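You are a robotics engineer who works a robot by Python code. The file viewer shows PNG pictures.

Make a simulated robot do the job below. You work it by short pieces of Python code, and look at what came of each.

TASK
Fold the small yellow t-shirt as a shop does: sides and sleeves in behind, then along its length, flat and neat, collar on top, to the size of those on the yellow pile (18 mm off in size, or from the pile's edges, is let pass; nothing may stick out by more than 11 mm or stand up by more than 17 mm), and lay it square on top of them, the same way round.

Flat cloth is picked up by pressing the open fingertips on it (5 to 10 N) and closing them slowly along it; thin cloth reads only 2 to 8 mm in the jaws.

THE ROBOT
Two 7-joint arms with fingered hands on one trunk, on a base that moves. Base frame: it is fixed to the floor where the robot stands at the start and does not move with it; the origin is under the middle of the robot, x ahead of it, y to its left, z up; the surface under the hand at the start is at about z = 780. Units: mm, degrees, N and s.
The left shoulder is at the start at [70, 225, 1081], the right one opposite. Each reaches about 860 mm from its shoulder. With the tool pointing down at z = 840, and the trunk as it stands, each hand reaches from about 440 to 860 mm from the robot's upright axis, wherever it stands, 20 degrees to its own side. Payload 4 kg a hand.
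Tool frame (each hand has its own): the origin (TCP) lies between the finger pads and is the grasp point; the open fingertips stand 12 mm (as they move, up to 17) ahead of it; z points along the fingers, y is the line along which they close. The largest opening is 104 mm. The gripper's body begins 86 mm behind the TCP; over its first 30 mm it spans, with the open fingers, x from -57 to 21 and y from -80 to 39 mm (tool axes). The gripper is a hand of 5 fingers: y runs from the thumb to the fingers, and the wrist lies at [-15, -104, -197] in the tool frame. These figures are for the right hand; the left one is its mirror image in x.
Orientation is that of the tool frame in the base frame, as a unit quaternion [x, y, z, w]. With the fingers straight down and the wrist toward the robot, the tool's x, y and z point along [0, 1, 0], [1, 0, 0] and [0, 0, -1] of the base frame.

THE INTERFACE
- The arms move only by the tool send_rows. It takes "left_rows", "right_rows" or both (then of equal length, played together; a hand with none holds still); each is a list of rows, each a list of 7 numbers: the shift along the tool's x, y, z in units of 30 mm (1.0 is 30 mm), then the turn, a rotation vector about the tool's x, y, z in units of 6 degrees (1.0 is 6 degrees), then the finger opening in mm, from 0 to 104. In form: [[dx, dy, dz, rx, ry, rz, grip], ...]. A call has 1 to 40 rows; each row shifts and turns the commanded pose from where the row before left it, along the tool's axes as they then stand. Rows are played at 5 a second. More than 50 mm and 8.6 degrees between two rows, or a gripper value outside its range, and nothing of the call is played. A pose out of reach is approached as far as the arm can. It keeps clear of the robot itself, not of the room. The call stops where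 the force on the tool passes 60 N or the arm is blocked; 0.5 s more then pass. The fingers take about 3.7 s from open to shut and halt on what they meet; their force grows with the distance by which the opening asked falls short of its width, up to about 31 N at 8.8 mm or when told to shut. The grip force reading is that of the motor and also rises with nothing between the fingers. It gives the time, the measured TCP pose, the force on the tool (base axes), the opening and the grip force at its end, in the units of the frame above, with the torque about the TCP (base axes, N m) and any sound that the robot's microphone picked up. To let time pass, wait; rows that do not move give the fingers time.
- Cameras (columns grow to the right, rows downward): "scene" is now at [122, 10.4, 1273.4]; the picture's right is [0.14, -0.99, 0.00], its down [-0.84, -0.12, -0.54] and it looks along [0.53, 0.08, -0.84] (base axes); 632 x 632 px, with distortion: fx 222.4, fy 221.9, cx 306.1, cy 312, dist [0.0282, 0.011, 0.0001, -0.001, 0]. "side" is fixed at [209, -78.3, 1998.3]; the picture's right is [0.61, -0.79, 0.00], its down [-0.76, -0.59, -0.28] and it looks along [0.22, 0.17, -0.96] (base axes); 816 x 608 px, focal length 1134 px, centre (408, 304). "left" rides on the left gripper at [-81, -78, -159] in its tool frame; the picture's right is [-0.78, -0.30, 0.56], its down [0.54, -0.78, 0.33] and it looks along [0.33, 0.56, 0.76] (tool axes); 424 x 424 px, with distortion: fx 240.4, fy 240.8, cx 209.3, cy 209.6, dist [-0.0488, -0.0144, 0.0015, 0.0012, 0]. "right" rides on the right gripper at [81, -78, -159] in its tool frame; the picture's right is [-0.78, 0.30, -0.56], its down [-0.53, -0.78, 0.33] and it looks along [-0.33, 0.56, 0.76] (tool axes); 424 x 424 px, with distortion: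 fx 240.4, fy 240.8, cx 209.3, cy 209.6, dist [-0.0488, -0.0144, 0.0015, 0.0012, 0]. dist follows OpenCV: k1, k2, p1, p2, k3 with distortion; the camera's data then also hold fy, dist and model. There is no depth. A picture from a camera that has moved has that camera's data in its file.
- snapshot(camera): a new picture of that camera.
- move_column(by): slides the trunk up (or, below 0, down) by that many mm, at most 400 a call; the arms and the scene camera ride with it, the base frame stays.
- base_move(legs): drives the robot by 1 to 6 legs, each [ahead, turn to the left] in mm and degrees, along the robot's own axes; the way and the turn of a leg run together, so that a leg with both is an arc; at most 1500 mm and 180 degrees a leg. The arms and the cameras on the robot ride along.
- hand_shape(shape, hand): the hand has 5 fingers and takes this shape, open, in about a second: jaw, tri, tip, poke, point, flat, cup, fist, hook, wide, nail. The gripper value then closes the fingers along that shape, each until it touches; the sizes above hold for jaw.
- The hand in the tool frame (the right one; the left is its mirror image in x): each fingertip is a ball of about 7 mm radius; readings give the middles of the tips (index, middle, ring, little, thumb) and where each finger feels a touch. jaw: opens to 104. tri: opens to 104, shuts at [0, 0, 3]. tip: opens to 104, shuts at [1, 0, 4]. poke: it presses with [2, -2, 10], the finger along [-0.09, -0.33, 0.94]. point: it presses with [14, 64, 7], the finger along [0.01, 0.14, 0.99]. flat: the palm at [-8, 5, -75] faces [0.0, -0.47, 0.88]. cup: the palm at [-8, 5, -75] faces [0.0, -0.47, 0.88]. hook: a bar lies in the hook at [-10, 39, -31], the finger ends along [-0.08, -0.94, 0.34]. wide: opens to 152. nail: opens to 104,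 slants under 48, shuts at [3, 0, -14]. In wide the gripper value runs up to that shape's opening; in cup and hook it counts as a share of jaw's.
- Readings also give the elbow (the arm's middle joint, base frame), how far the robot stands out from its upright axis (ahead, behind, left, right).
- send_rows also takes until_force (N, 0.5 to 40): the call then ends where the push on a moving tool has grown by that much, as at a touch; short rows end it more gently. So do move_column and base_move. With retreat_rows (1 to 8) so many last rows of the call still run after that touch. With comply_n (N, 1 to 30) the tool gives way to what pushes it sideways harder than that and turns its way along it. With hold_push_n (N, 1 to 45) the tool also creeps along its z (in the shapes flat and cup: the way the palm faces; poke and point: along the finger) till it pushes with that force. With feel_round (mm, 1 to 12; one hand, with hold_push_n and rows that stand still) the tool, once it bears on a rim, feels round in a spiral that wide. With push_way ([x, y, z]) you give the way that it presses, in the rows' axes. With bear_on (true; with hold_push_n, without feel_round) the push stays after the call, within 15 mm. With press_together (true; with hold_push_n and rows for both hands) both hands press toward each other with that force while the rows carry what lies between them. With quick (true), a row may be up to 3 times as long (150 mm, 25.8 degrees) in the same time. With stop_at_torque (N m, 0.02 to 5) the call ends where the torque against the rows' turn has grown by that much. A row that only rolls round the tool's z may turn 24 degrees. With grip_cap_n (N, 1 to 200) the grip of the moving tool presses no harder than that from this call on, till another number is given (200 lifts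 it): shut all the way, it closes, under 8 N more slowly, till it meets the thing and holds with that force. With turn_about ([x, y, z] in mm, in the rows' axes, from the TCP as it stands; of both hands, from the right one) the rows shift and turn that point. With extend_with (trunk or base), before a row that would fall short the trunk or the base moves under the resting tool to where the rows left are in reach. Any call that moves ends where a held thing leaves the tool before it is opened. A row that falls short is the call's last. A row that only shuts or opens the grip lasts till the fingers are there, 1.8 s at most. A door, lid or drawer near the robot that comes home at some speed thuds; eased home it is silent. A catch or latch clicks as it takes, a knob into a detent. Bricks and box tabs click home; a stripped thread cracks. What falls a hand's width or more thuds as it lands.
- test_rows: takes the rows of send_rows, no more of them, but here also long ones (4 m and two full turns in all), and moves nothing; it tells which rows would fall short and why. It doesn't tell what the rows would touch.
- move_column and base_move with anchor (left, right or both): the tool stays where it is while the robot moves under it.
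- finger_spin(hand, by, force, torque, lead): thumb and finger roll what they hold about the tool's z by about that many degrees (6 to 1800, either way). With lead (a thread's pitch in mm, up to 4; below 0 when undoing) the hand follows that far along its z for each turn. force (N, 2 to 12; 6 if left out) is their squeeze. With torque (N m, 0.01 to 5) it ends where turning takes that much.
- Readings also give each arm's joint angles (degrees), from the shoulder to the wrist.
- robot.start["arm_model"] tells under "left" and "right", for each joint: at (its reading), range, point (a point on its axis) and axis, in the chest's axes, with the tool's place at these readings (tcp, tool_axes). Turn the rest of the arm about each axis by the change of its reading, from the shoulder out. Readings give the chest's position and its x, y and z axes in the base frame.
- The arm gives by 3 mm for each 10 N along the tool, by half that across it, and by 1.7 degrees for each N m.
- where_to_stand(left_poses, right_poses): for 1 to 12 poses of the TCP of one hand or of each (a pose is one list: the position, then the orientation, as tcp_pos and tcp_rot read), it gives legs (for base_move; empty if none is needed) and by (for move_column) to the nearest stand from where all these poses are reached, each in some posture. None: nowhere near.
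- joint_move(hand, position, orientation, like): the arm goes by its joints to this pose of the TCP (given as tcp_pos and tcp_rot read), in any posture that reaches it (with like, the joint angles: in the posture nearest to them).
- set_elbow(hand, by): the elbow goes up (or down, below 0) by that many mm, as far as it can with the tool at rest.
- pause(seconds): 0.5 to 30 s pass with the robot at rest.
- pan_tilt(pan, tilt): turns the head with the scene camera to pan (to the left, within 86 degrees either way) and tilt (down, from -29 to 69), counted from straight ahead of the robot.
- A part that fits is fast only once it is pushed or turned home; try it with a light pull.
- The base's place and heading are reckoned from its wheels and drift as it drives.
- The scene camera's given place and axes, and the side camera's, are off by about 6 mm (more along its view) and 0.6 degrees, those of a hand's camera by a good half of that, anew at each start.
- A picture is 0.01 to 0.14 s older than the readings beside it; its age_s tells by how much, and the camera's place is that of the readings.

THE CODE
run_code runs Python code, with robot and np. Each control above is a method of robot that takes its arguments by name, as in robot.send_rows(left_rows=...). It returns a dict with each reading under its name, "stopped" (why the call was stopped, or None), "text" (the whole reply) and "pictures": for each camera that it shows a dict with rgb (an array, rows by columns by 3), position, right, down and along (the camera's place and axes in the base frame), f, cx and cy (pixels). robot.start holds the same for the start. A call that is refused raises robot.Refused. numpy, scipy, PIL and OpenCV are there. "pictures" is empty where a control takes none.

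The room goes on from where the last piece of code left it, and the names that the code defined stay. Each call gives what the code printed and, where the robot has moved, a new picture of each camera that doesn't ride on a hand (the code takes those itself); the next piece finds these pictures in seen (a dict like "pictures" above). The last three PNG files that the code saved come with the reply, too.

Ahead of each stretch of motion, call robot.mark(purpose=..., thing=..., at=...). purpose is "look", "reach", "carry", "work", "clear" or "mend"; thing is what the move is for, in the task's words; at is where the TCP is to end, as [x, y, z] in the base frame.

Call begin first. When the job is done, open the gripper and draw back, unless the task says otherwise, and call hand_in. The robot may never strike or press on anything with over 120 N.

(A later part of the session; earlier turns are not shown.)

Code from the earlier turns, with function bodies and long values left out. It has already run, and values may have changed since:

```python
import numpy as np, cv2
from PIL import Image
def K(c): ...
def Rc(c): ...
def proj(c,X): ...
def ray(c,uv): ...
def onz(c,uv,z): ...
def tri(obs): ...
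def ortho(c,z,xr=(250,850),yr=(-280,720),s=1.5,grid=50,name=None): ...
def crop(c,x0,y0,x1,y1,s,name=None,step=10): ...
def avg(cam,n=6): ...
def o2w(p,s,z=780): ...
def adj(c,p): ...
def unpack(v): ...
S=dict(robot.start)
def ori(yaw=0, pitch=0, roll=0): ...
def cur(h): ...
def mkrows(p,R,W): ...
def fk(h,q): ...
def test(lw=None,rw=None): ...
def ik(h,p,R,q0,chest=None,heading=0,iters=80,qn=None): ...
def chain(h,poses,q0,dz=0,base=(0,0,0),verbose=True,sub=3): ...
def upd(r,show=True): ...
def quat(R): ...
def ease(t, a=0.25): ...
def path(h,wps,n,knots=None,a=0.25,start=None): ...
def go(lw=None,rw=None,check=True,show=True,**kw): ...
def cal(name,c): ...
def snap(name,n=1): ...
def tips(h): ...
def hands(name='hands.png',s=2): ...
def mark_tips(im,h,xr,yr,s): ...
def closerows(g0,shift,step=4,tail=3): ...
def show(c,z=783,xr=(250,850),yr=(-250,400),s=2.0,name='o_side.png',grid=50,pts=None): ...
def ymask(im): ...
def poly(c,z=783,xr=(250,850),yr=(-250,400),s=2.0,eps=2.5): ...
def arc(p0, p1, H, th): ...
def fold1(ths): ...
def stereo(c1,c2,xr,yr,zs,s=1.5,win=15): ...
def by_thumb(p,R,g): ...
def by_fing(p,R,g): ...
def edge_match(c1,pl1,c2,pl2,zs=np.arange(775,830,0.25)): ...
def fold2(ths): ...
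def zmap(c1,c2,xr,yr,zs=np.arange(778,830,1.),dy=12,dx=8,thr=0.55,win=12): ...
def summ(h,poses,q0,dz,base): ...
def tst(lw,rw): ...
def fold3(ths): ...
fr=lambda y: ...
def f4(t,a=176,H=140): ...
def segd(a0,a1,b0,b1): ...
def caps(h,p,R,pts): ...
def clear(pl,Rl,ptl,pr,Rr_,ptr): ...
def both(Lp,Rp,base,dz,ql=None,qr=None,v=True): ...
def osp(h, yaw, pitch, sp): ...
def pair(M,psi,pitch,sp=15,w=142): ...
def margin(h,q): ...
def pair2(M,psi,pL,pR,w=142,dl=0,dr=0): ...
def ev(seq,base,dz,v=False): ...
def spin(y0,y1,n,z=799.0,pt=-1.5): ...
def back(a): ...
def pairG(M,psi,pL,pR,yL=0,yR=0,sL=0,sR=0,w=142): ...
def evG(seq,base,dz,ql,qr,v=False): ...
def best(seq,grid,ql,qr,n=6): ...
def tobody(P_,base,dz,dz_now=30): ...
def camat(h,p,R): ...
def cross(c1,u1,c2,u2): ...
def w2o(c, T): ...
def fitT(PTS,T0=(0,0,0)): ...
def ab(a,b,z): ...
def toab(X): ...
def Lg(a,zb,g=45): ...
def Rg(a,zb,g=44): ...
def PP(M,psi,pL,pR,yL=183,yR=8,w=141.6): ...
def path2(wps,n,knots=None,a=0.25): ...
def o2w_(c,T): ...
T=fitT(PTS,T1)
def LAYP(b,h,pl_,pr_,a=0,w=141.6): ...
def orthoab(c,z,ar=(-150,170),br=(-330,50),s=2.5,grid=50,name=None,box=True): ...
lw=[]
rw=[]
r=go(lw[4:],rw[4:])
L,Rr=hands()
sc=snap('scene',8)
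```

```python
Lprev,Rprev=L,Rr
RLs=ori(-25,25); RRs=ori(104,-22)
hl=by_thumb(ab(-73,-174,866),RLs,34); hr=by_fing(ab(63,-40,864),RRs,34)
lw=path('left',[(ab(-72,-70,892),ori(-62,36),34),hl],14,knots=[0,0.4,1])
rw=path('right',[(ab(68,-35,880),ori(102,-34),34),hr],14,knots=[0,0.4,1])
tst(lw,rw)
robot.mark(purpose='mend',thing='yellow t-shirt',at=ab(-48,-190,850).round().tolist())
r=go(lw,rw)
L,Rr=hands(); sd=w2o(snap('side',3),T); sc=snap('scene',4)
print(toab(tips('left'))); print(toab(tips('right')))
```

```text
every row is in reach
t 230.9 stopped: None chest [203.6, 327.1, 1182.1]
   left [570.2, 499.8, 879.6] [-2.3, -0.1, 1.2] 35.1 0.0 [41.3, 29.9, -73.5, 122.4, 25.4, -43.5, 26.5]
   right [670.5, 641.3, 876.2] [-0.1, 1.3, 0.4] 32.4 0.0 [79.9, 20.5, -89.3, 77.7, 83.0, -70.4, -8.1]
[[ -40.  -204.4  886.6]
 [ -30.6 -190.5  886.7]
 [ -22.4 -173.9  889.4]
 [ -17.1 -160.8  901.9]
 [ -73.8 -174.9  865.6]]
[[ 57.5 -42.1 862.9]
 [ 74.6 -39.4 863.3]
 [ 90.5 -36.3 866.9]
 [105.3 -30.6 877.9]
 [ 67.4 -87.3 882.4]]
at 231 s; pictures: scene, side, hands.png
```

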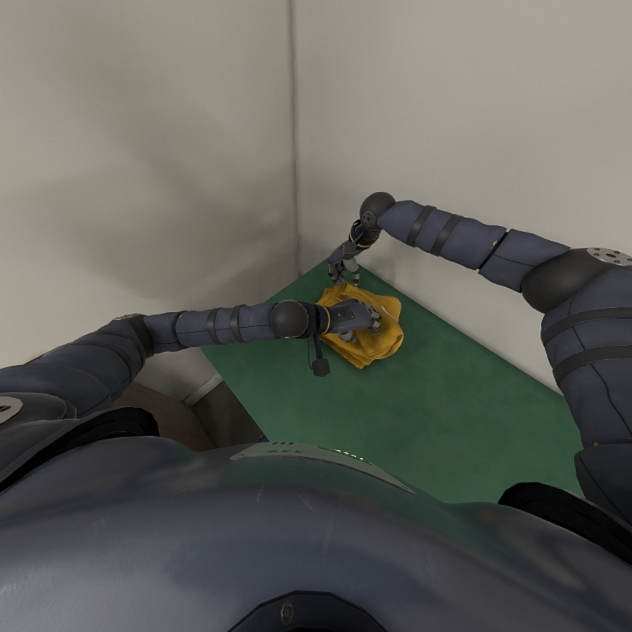

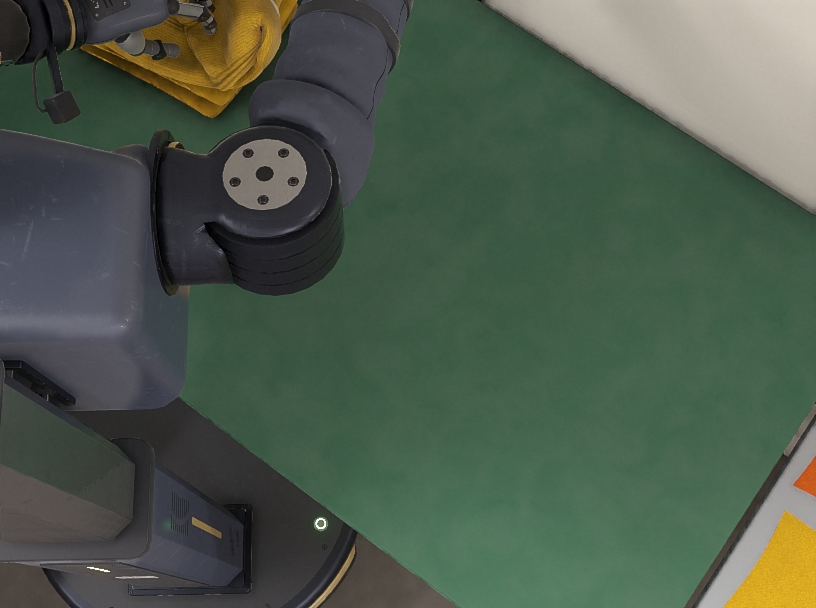

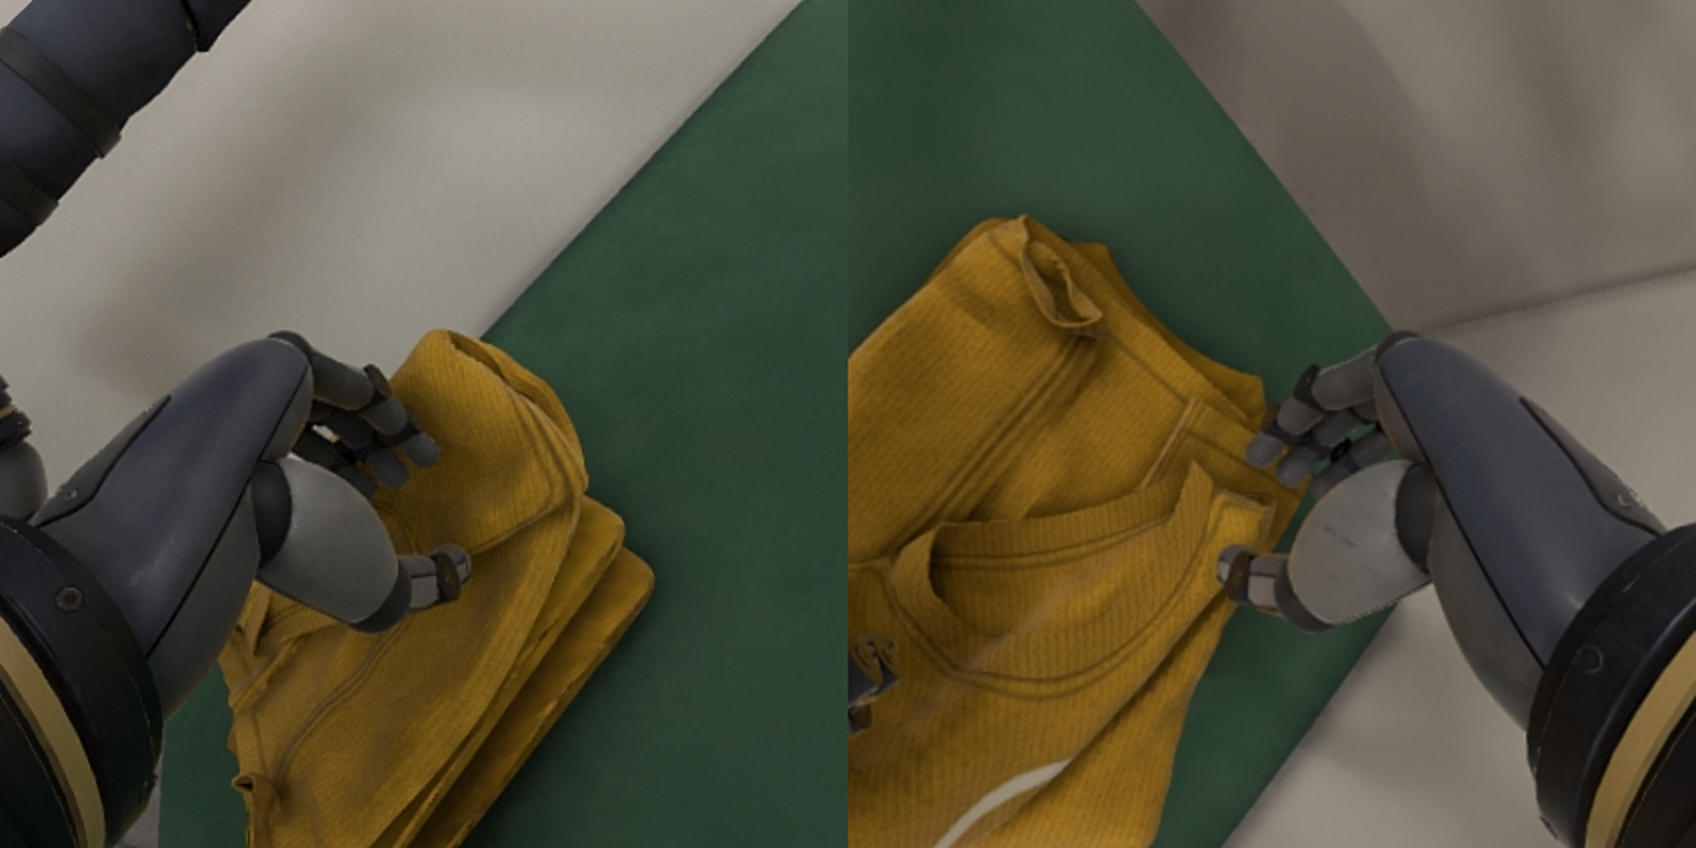

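```python
Image.fromarray(np.hstack([crop(Rr,150,190,240,300,8),crop(L,200,160,310,270+0,8)])).save('a.png')
Image.fromarray(crop(sd,160,0,300,110,7)).save('b.png')
```

```text
at 231 s; pictures: a.png, b.png
```

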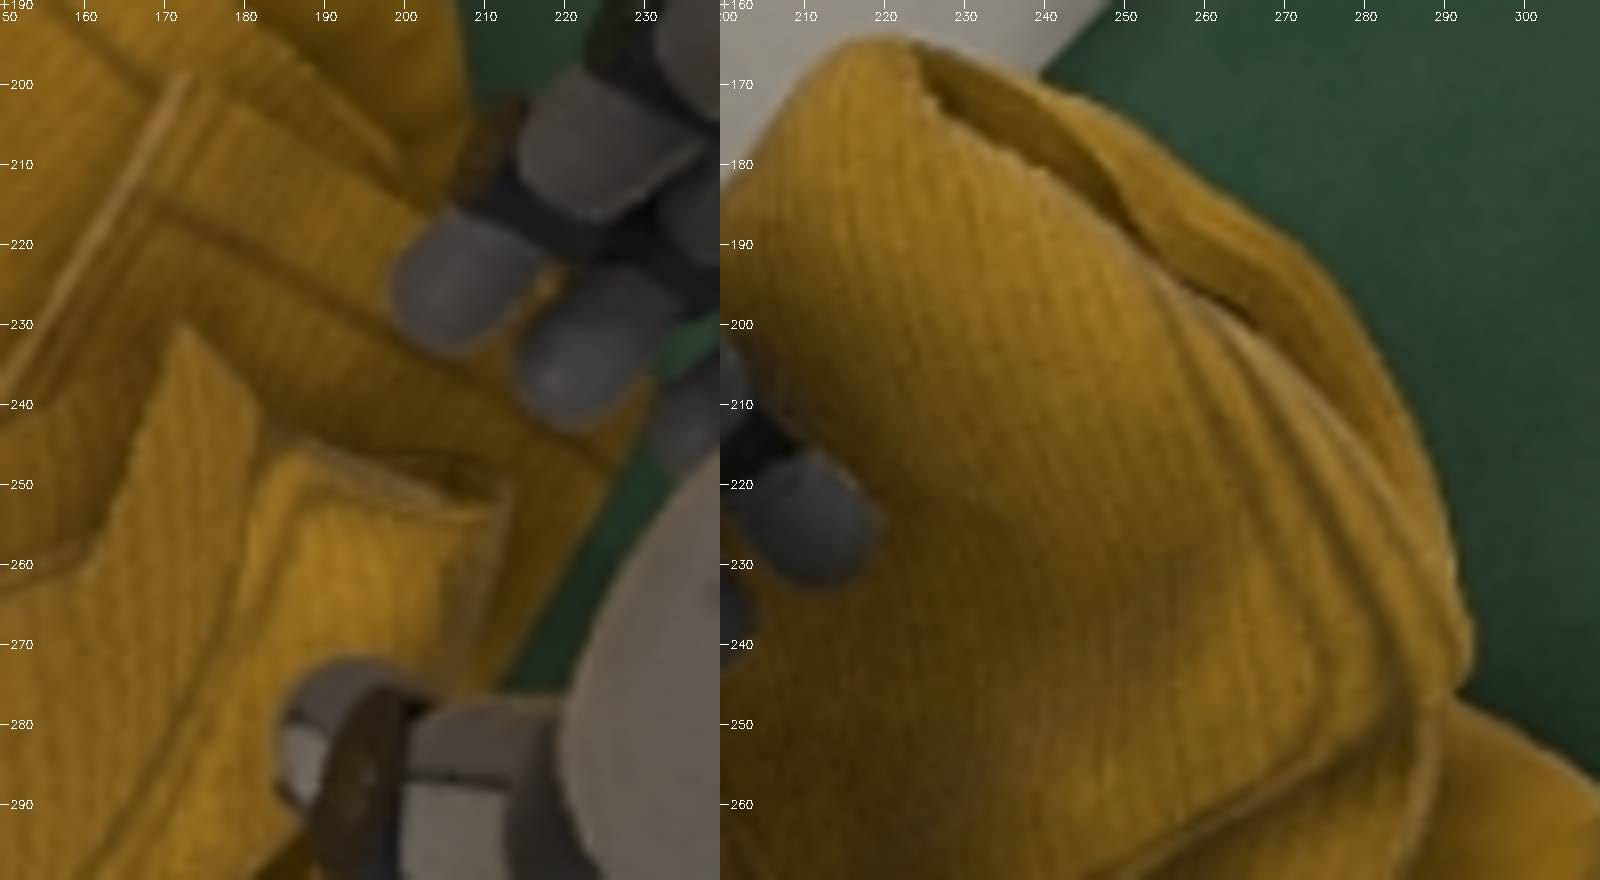

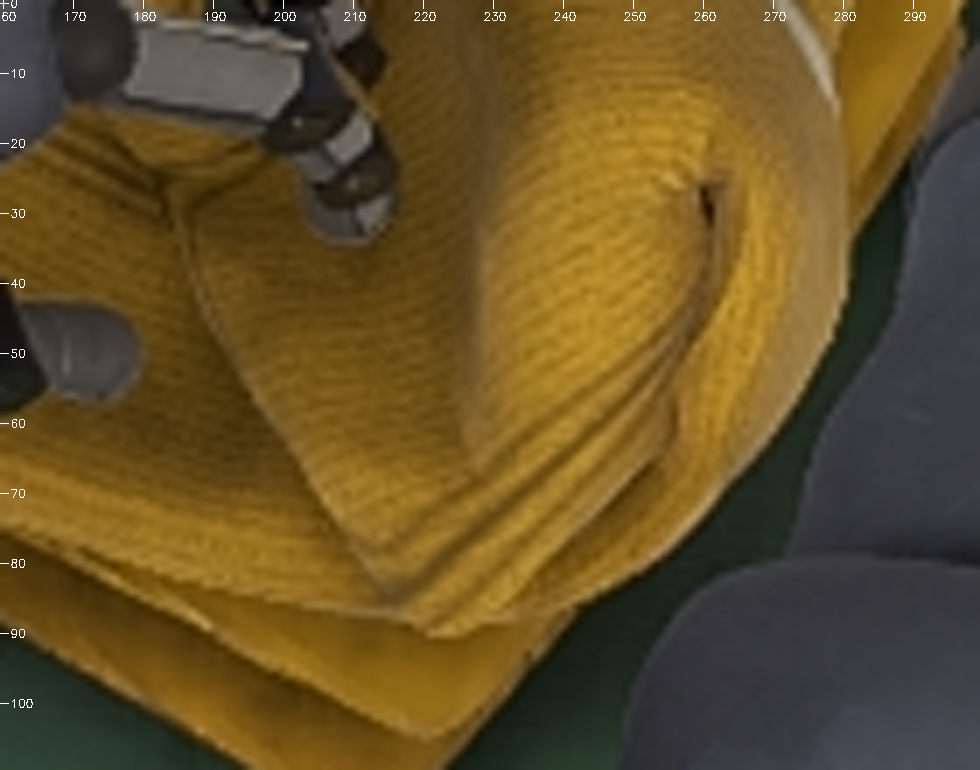

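```python
for nm,o in [('far collar tip',[(Rprev,(141,262)),(Rr,(172.3,230))]),('top lip',[(Rprev,(177,289)),(Rr,(208,254))]),('lip inner',[(Rprev,(158,280)),(Rr,(186,247))]),('hem flap corner',[(Rprev,(143,229)),(Rr,(172.5,199))]),('hem stitch',[(Rprev,(137,246)),(Rr,(167.5,213.5))]),
  ('shoulder point',[(sd,(215,85)),(L,(284,248))]),('corner',[(sd,(222,90.5)),(L,(293,242))])]:
    X,e=tri(o); print(nm,toab(X),e)
lipS=np.array([(185,30),(187,40),(192,50),(199,61),(207,73),(215,85)],float)
for ul in [(270,257.5),(250,268),(236,275)]:
    bst=min(((np.abs(np.concatenate(tri([(L,ul),(sd,tuple(p))])[1])).sum(),tuple(p)) for i in range(5) for p in np.linspace(lipS[i],lipS[i+1],20)))
    print(ul,bst,toab(tri([(L,ul),(sd,bst[1])])[0]))
```

```text
far collar tip [[ 38.1 -61.  840.9]] [array([0.4, 0.3]), array([-0.4, -0.3])]
top lip [[ 75.4 -60.5 852.3]] [array([0.4, 0.3]), array([-0.4, -0.3])]
lip inner [[ 58.5 -66.2 843.5]] [array([-0.7, -0.5]), array([0.7, 0.4])]
hem flap corner [[ 22.9 -37.1 834.6]] [array([0.1, 0.1]), array([-0.1, -0.1])]
hem stitch [[ 26.7 -51.3 838.5]] [array([-0.1, -0.1]), array([0.1, 0.1])]
shoulder point [[ -78.3 -227.4  844.5]] [array([0. , 0.3]), array([-0.4, -0. ])]
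corner [[ -79.1 -236.5  841. ]] [array([0. , 0.4]), array([-0.5, -0. ])]
(270, 257.5) (np.float64(0.0), (np.float64(209.10526315789474), np.float64(76.15789473684211))) [[ -71.8 -215.3  843.9]]
(250, 268) (np.float64(0.5), (np.float64(199.8421052631579), np.float64(62.26315789473684))) [[ -63.5 -198.5  847. ]]
(236, 275) (np.float64(0.2), (np.float64(193.8421052631579), np.float64(52.89473684210526))) [[ -57.5 -186.9  849. ]]
at 231 s; pictures: none, as the robot has not moved
```

```python
RLs=ori(-22,22); RRs=ori(104,-19)
n_=np.array([-0.86,0.51])
def Lt(s,z,g): 
    p,R,_=by_thumb(ab(*(np.array([-58,-188])+s*n_),z),RLs,max(g,4)); return (p,R,g)
def Rf(b,z,g):
    p,R,_=by_fing(ab(66+(b+50)*-0.08,b,z),RRs,max(g,4)); return (p,R,g)
lw=[Lt(15,858,32),Lt(13,849,30),Lt(12,843,30),Lt(9,841,30),Lt(4,841,26),Lt(-1,842,22),Lt(-6,844,17),Lt(-10,846,12),Lt(-12,847,6),Lt(-13,848,0),Lt(-13,848,0),Lt(-13,848,0)]
rw=[Rf(-44,856,32),Rf(-47,848,30),Rf(-49,842,30),Rf(-52,840,30),Rf(-57,840,26),Rf(-62,840.5,22),Rf(-66,841.5,17),Rf(-70,843,12),Rf(-72,844,6),Rf(-73,845,0),Rf(-73,845,0),Rf(-73,845,0)]
r=go(lw,rw,grip_cap_n=15)
print(toab(tips('left'))); print(toab(tips('right')))
L=snap('left',3);Rr=snap('right',3)
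Image.fromarray(np.hstack([crop(L,130,150,330,350,4),crop(Rr,90,150,290,350,4)])).save('a.png')
```

```text
t 234.1 stopped: None chest [203.3, 327.4, 1183.5]
   left [588.4, 490.2, 854.7] [0.1, 0.5, -0.5] 7.6 15.2 [39.4, 24.4, -74.0, 117.2, 21.0, -47.2, 27.9]
   right [676.8, 623.4, 851.3] [-1.0, 0.9, 0.5] 6.2 15.2 [77.0, 25.3, -90.0, 81.3, 82.1, -65.0, -9.4]
[[ -34.4 -208.1  854.2]
 [ -26.2 -194.7  855.9]
 [ -21.9 -178.2  856.8]
 [ -15.5 -162.3  869.1]
 [ -43.2 -197.2  853.3]]
[[ 62.  -72.6 843.8]
 [ 79.2 -73.2 845.5]
 [ 96.1 -72.6 849.5]
 [110.5 -65.7 860.1]
 [ 68.1 -83.6 852.2]]
at 234 s; pictures: scene, side, a.png
```

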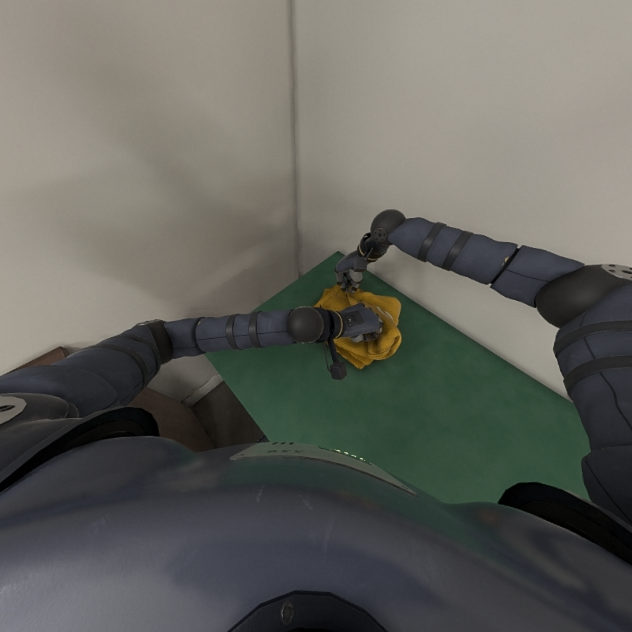

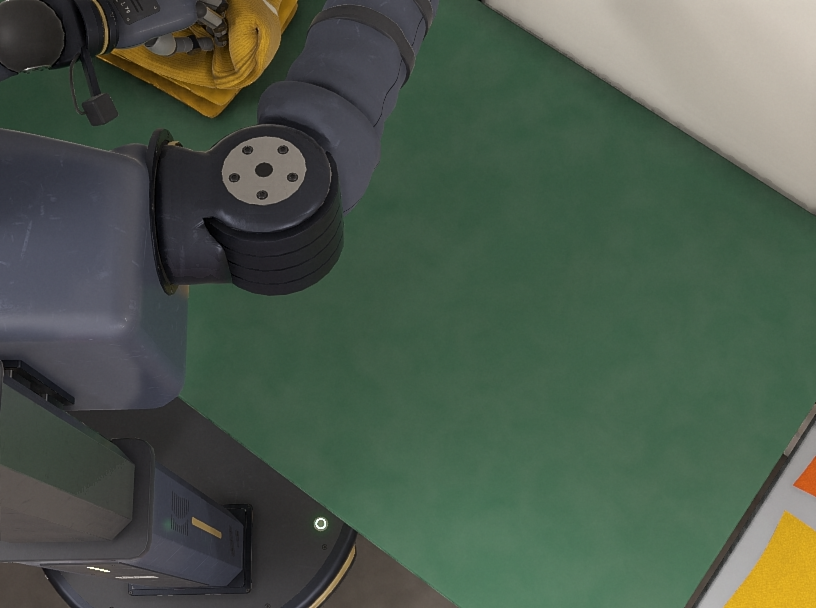

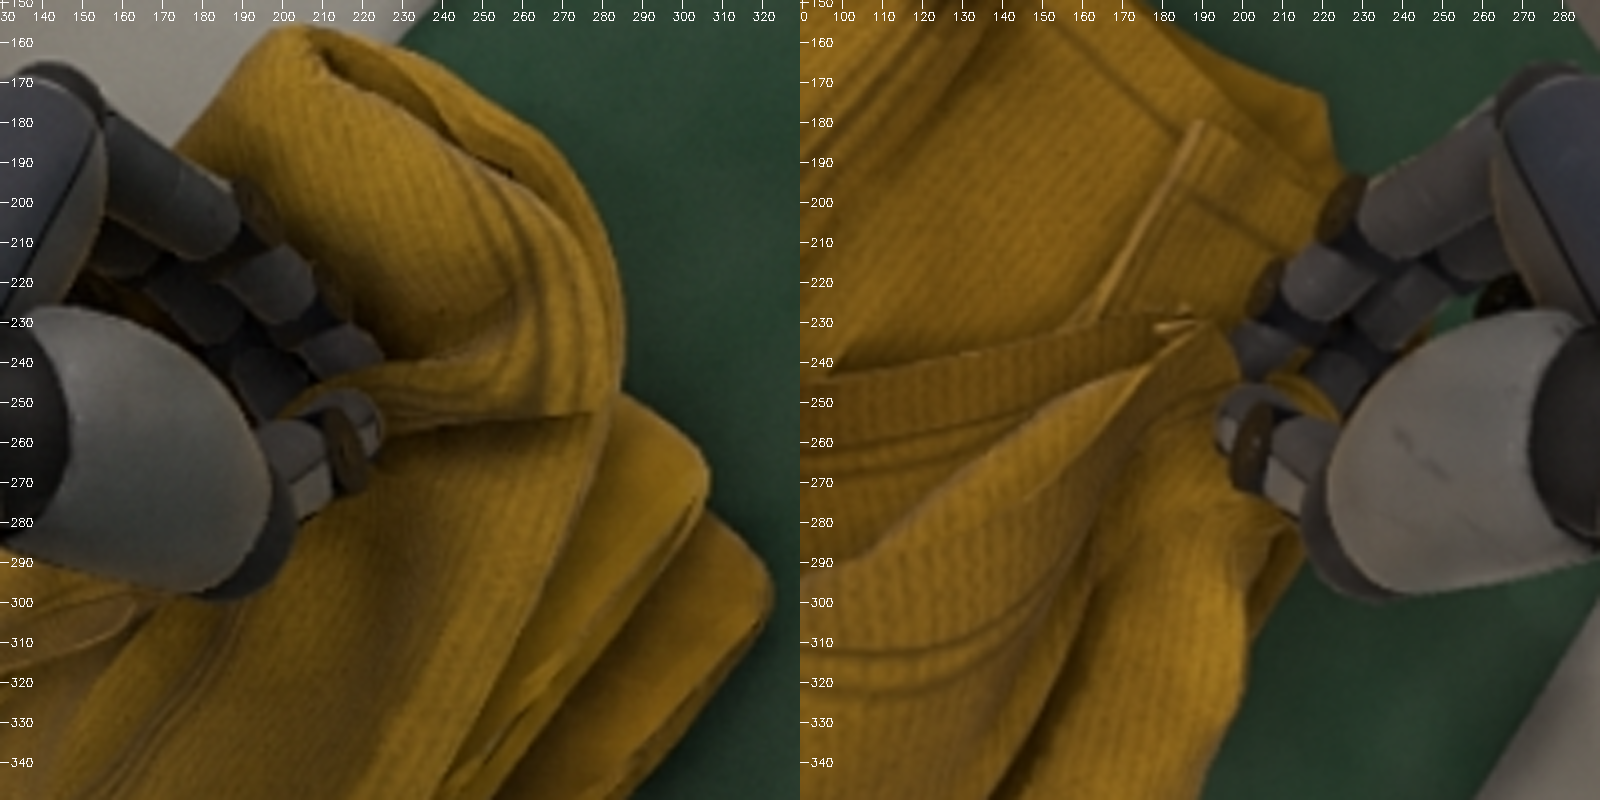

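```python
robot.mark(purpose='mend',thing='yellow t-shirt',at=ab(-84,-247,1030).round().tolist())
lw=path('left',[(ab(-50,-200,895),ori(-35,18),0),(ab(-74,-218,965),ori(-62,10),0),(ab(-83,-245,1030),ori(-79,2),0)],20,knots=[0,0.27,0.63,1])
rw=path('right',[(ab(67,-105,900),ori(104,-16),0),(ab(71,-175,970),ori(102,-10),0),(ab(73,-245,1030),ori(101,-3),0)],20,knots=[0,0.27,0.63,1])
print([round(float(np.linalg.norm(a[0]-b[0]))) for a,b in zip(lw,rw)])
tst(lw,rw)
r=go(lw,rw)
L,Rr=hands(); sd=w2o(snap('side',3),T); sc=snap('scene',3)
crop(sc,280,230,470,390,6,'a.png')
```

```text
[160, 159, 158, 157, 155, 152, 150, 149, 149, 149, 151, 151, 152, 152, 153, 154, 155, 156, 156, 156]
every row is in reach
t 238.6 stopped: None chest [203.4, 327.3, 1183.2]
   left [552.3, 437.6, 1030.2] [-0.6, 1.5, -0.1] 3.2 15.1 [82.3, 9.5, -74.8, 103.0, 102.3, -69.9, -26.5]
   right [706.9, 462.6, 1031.2] [-0.6, -0.3, -0.9] 4.1 14.7 [84.9, 64.0, -74.5, 112.8, 100.3, -68.0, -14.5]
at 239 s; pictures: scene, side, hands.png, a.png
```

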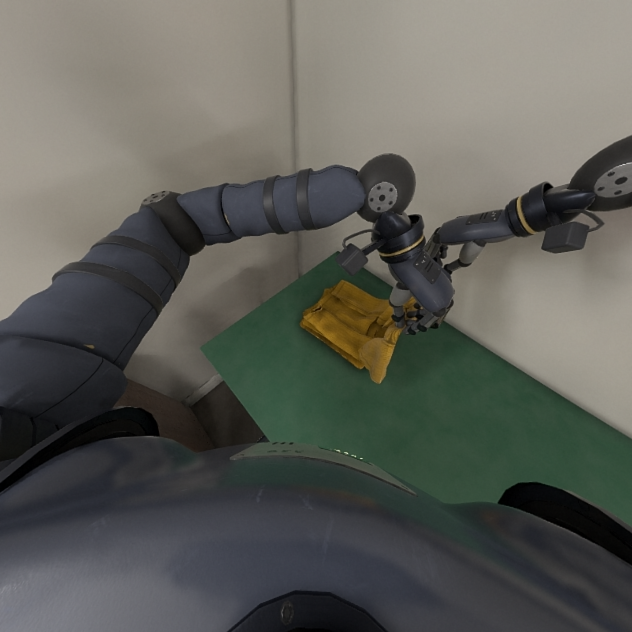

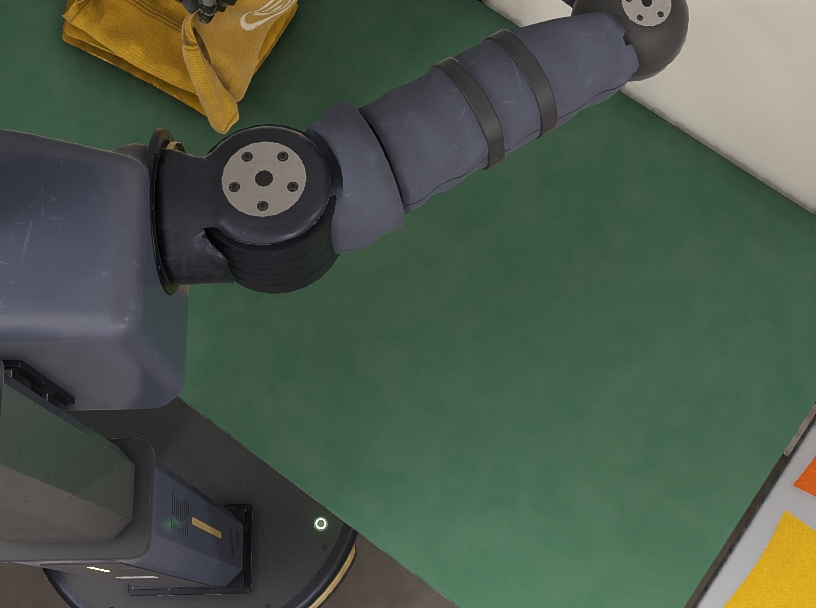

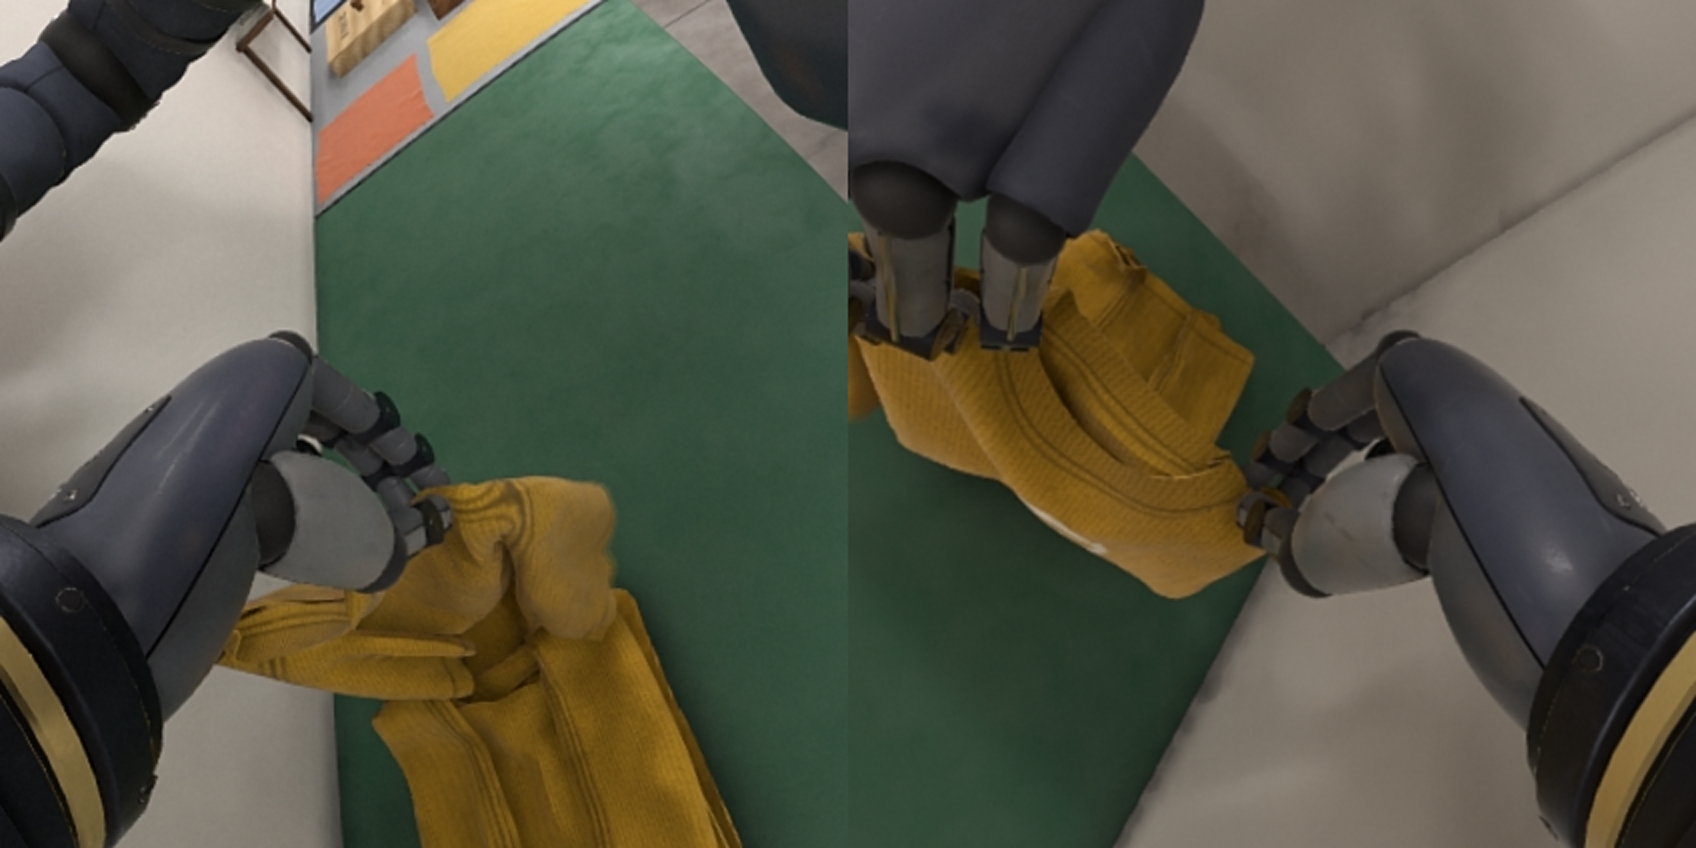

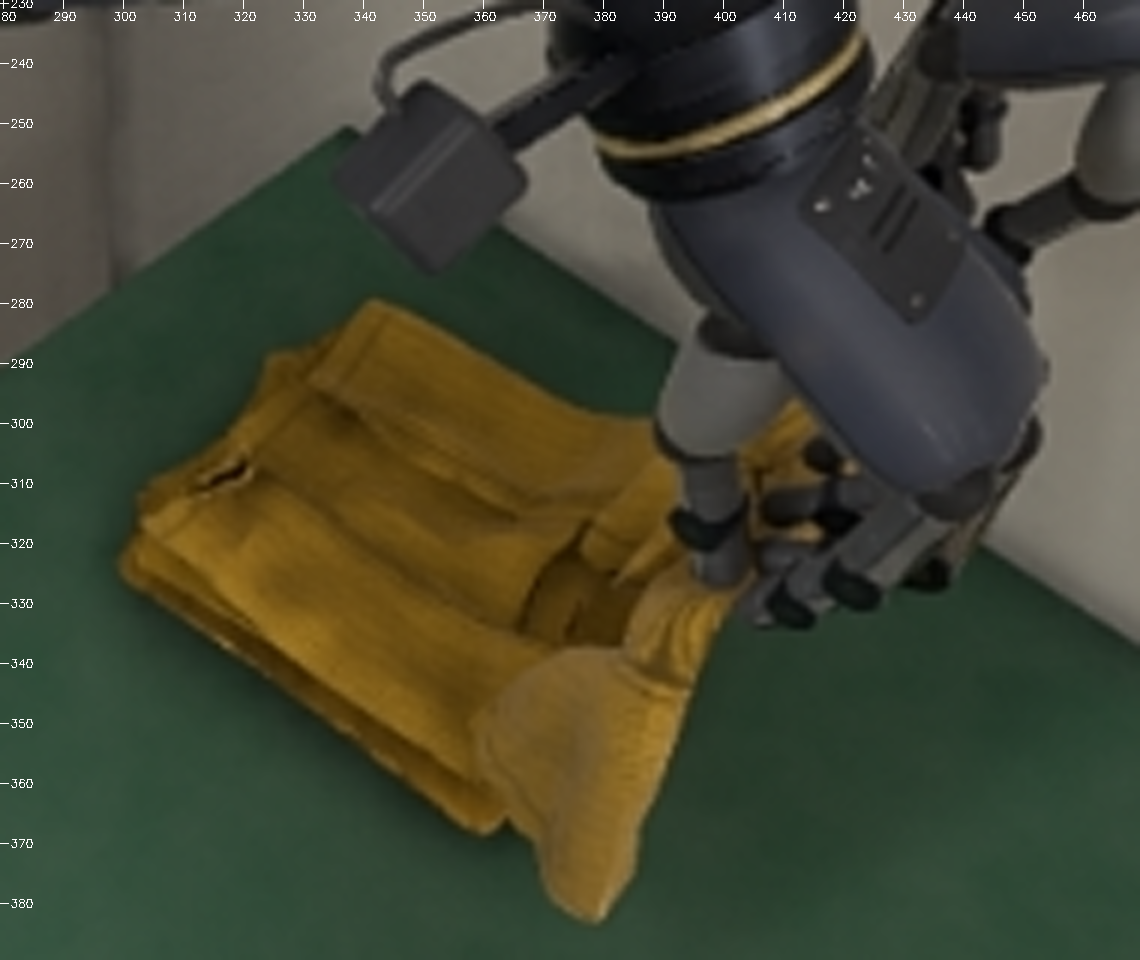

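```python
def UN(b,z,pl_,pr_,aL=-80,aR=70): return (ab(aL,b,z),ori(-81,pl_),0),(ab(aR,b,z),ori(99,pr_),0)
wps=[UN(-290,1000,0,0),UN(-340,950,-5,6),UN(-390,895,-10,14),UN(-430,845,-15,20),UN(-458,805,-20,25)]
tst([w[0] for w in wps],[w[1] for w in wps])
ql=np.array(S['left_joint angles']);qr=np.array(S['right_joint angles'])
for hd in (38.5,20,10,0):
    print(hd); evG([((w[0][0],w[0][1]),(w[1][0],w[1][1])) for w in [UN(-245,1030,2,-3)]+wps[1::3]+wps[4:]],(204,325,hd),102,ql,qr,True)
```

```text
left hand would fall short: row 4, 5 (row 4: the arm would meet the robot's body; short by 52.0 mm and 4.0 degrees; no clear posture reaches the last pose from here; with extend_with the robot looks for a place from which the rows are in reach)
38.5
(204, 325, 38.5) 102 L [ 82   9 -75 101 104 -71 -30] 0.0 el [ 353  774 1144] R [ 85  64 -75 114  99 -67 -11] 0.0 el [ 705   67 1174] (60, 'hand', 'cam')
(204, 325, 38.5) 102 L [ 81  -7 -87  94  92 -65 -21] 0.0 el [ 408  695 1132] R [ 73  86 -81 119 111 -47 -39] 0.0 el [ 636  -38 1173] (62, 'hand', 'cam')
(204, 325, 38.5) 102 L [ 51 -23 -90  77  57 -70 -22] 56.7 el [390 572 996] R [ 107   95 -147   99  164  -42 -116] 23.1 el [ 594  -74 1162] (66, 'hand', 'hand')
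(204, 325, 38.5) 102 L [ 51 -23 -90  77  57 -70 -22] 56.7 el [390 572 996] R [ 107   95 -147   99  164  -42 -116] 23.1 el [ 594  -74 1162] (66, 'hand', 'hand')
20
(204, 325, 20) 102 L [ 81  33 -72 118 101 -68 -18] 0.0 el [ 405  811 1142] R [ 87  35 -77  97  99 -69 -18] 0.0 el [ 671   73 1173] (60, 'hand', 'cam')
(204, 325, 20) 102 L [ 78  14 -83 110  84 -66  -7] 0.0 el [ 472  724 1119] R [ 72  54 -75 104 104 -57 -37] 0.0 el [ 622  -34 1123] (62, 'hand', 'cam')
(204, 325, 20) 102 L [ 66 -16 -96  76  70 -69  -7] 0.0 el [ 498  552 1056] R [ 30  60 -49  85 131 -57 -92] 0.0 el [ 536  -89 1034] (66, 'hand', 'hand')
(204, 325, 20) 102 L [ 64 -16 -93  76  67 -71  -8] 0.0 el [ 493  552 1046] R [ 26  58 -43  85 128 -59 -90] 0.0 el [ 530  -86 1023] (66, 'hand', 'hand')
10
(204, 325, 10) 102 L [ 79  47 -70 127 100 -66 -13] 0.0 el [ 428  824 1145] R [ 88  19 -78  86 101 -70 -24] 0.0 el [ 640   80 1175] (60, 'hand', 'cam')
(204, 325, 10) 102 L [ 77  26 -81 118  80 -66   0] 0.0 el [ 506  733 1115] R [ 73  38 -75  95 103 -61 -40] 0.0 el [ 603  -23 1109] (62, 'hand', 'cam')
(204, 325, 10) 102 L [ 68  -5 -95  86  68 -68   1] 0.0 el [ 540  564 1058] R [ 41  45 -54  76 123 -64 -88] 0.0 el [ 517  -73 1005] (66, 'hand', 'hand')
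(204, 325, 10) 102 L [ 67  -5 -94  86  67 -69   1] 0.0 el [ 538  564 1053] R [ 39  44 -51  76 120 -65 -87] 0.0 el [513 -70 998] (66, 'hand', 'hand')
0
(204, 325, 0) 102 L [ 79  62 -68 135 101 -64  -9] 0.0 el [ 443  833 1157] R [ 88   4 -78  74 102 -71 -32] 0.0 el [ 604   94 1177] (60, 'hand', 'cam')
(204, 325, 0) 102 L [ 75  38 -80 127  78 -66   7] 0.0 el [ 537  739 1117] R [ 74  22 -75  84 104 -65 -45] 0.0 el [ 577   -7 1104] (62, 'hand', 'cam')
(204, 325, 0) 102 L [ 68   7 -94  95  65 -69   9] 0.0 el [ 579  569 1057] R [ 48  30 -58  65 118 -70 -89] 0.0 el [502 -49 995] (66, 'hand', 'hand')
(204, 325, 0) 102 L [ 67   7 -93  95  64 -69   9] 0.0 el [ 578  569 1055] R [ 47  29 -56  65 116 -71 -88] 0.0 el [500 -46 991] (66, 'hand', 'hand')
at 239 s; pictures: scene, side
```

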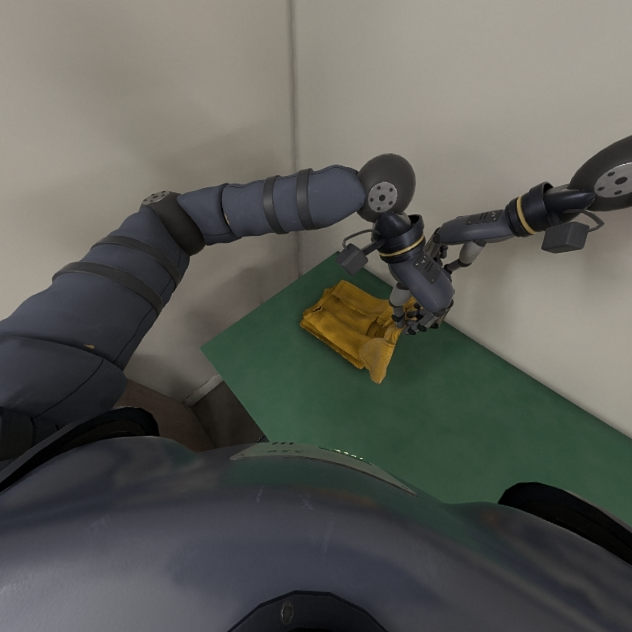

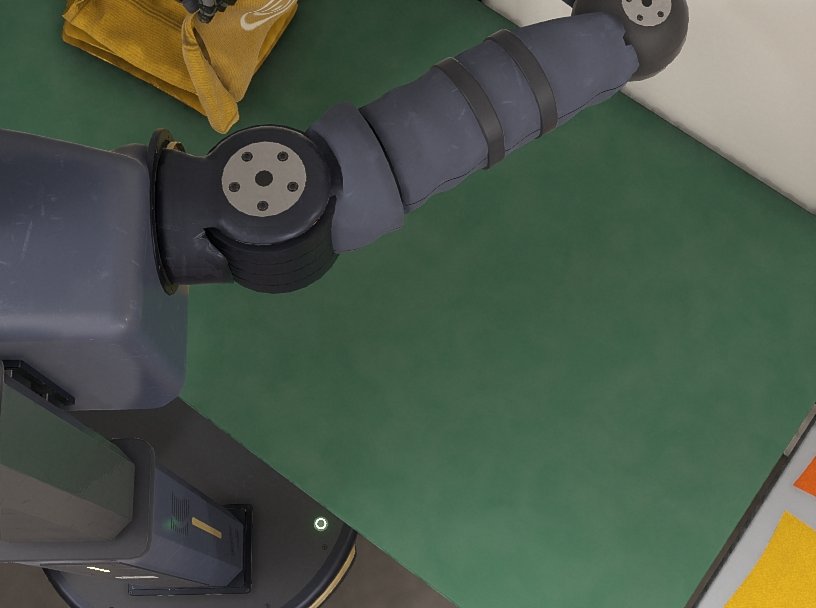

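```python
robot.mark(purpose='mend',thing='yellow t-shirt',at=ab(-80,-458,805).round().tolist())
lw,rw=path2([UN(-288,1003,0,0),UN(-330,962,-4,5)],9)
r=go(lw,rw)
p_before=[cur(h)[0] for h in('left','right')]
r=upd(robot.base_move(legs=[[0,-24]],anchor='both')); print(S['robot x, y, heading'],[ (cur(h)[0]-p).round(1) for h,p in zip(('left','right'),p_before)])
L,Rr=hands()
```

```text
t 241.6 stopped: None chest [203.4, 327.1, 1182.3]
   left [568.8, 353.7, 961.4] [0.2, 0.3, 1.0] 3.2 15.2 [84.2, -5.6, -87.9, 94.4, 97.0, -62.1, -22.8]
   right [717.7, 377.1, 960.8] [-1.1, 0.2, -0.2] 4.1 14.7 [71.2, 84.4, -76.6, 118.6, 109.0, -50.0, -35.7]
t 245.9 stopped: None chest [203.5, 327.4, 1183.9]
   left [568.7, 349.5, 961.6] [-0.2, 0.5, 1.5] 3.2 15.1 [85.5, 22.5, -88.8, 115.7, 88.0, -58.3, -3.1]
   right [718.6, 371.4, 961.5] [-1.3, 0.3, 0.5] 4.1 14.8 [77.0, 44.1, -78.4, 98.9, 105.2, -58.5, -37.2]
[199.6, 325.6, 13.9] [array([-0.1, -4.2,  0.2]), array([ 0.9, -5.7,  0.7])]
at 246 s; pictures: scene, side, hands.png
```

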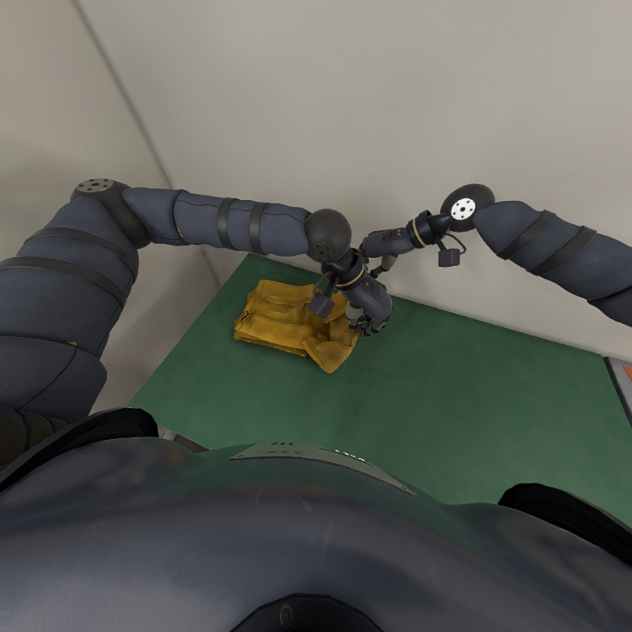

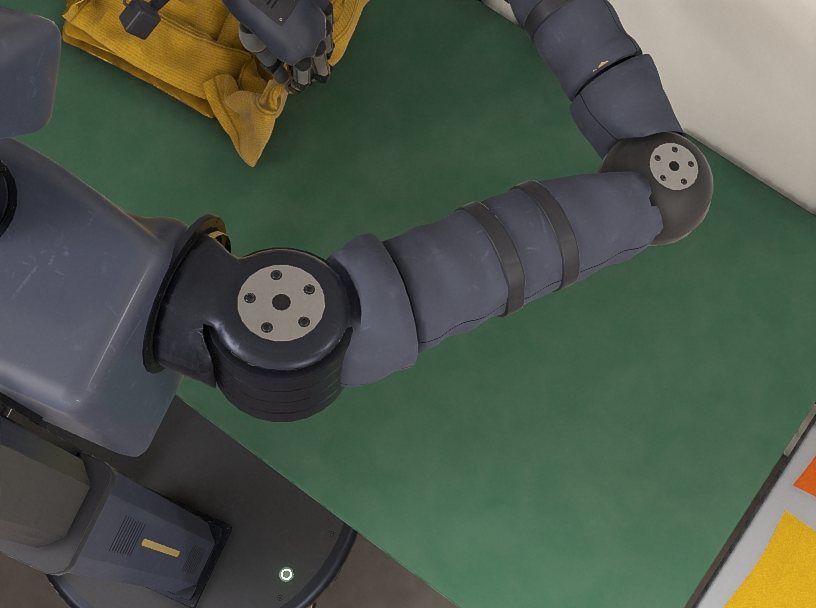

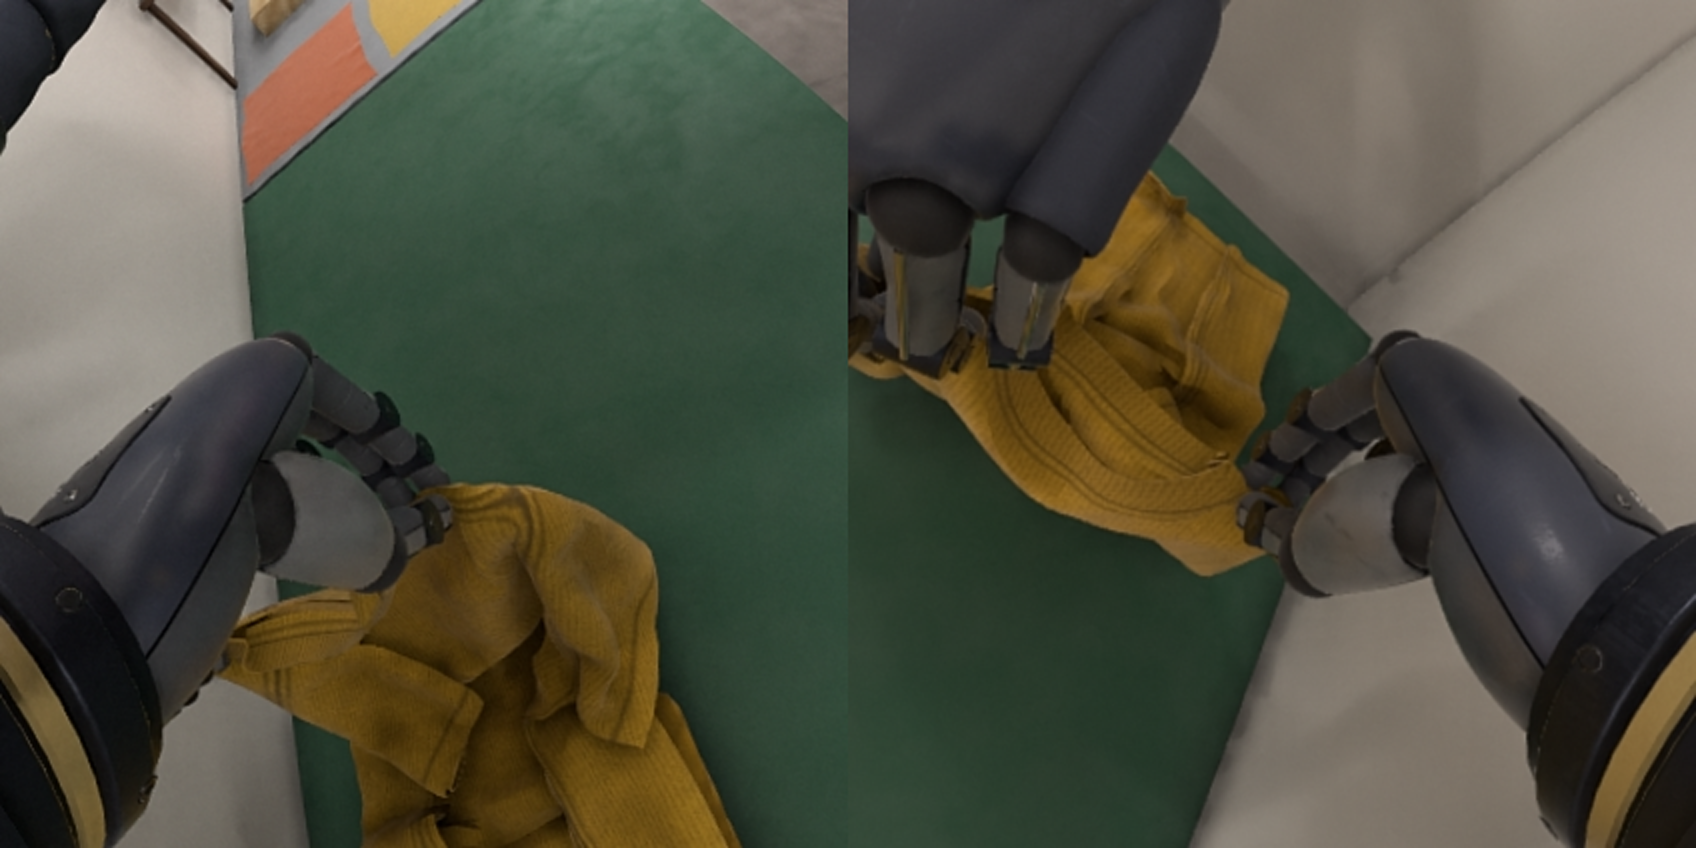

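```python
wps=[UN(-385,900,-14,14,-82,71),UN(-425,850,-24,22,-83,72),UN(-448,820,-30,26,-83,72)]
lw,rw=path2(wps,14)
tst(lw,rw)
r=go(lw,rw); print(S['right_elbow'])
L,Rr=hands(); sd=w2o(snap('side',3),T); sc=snap('scene',4)
crop(sc,220,260,420,400,6,'a.png')
```

```text
every row is in reach
t 249.3 stopped: None chest [203.5, 327.3, 1184.0]
   left [584.3, 236.5, 819.7] [-1.8, 1.1, 2.2] 3.2 15.0 [68.3, -14.8, -94.2, 77.3, 69.3, -79.7, -1.5]
   right [738.1, 261.4, 819.9] [0.2, -0.2, 0.7] 4.1 14.9 [45.8, 53.8, -65.2, 80.9, 134.7, -56.9, -91.5]
[539.0, -84.0, 1044.0]
at 249 s; pictures: scene, side, hands.png, a.png
```

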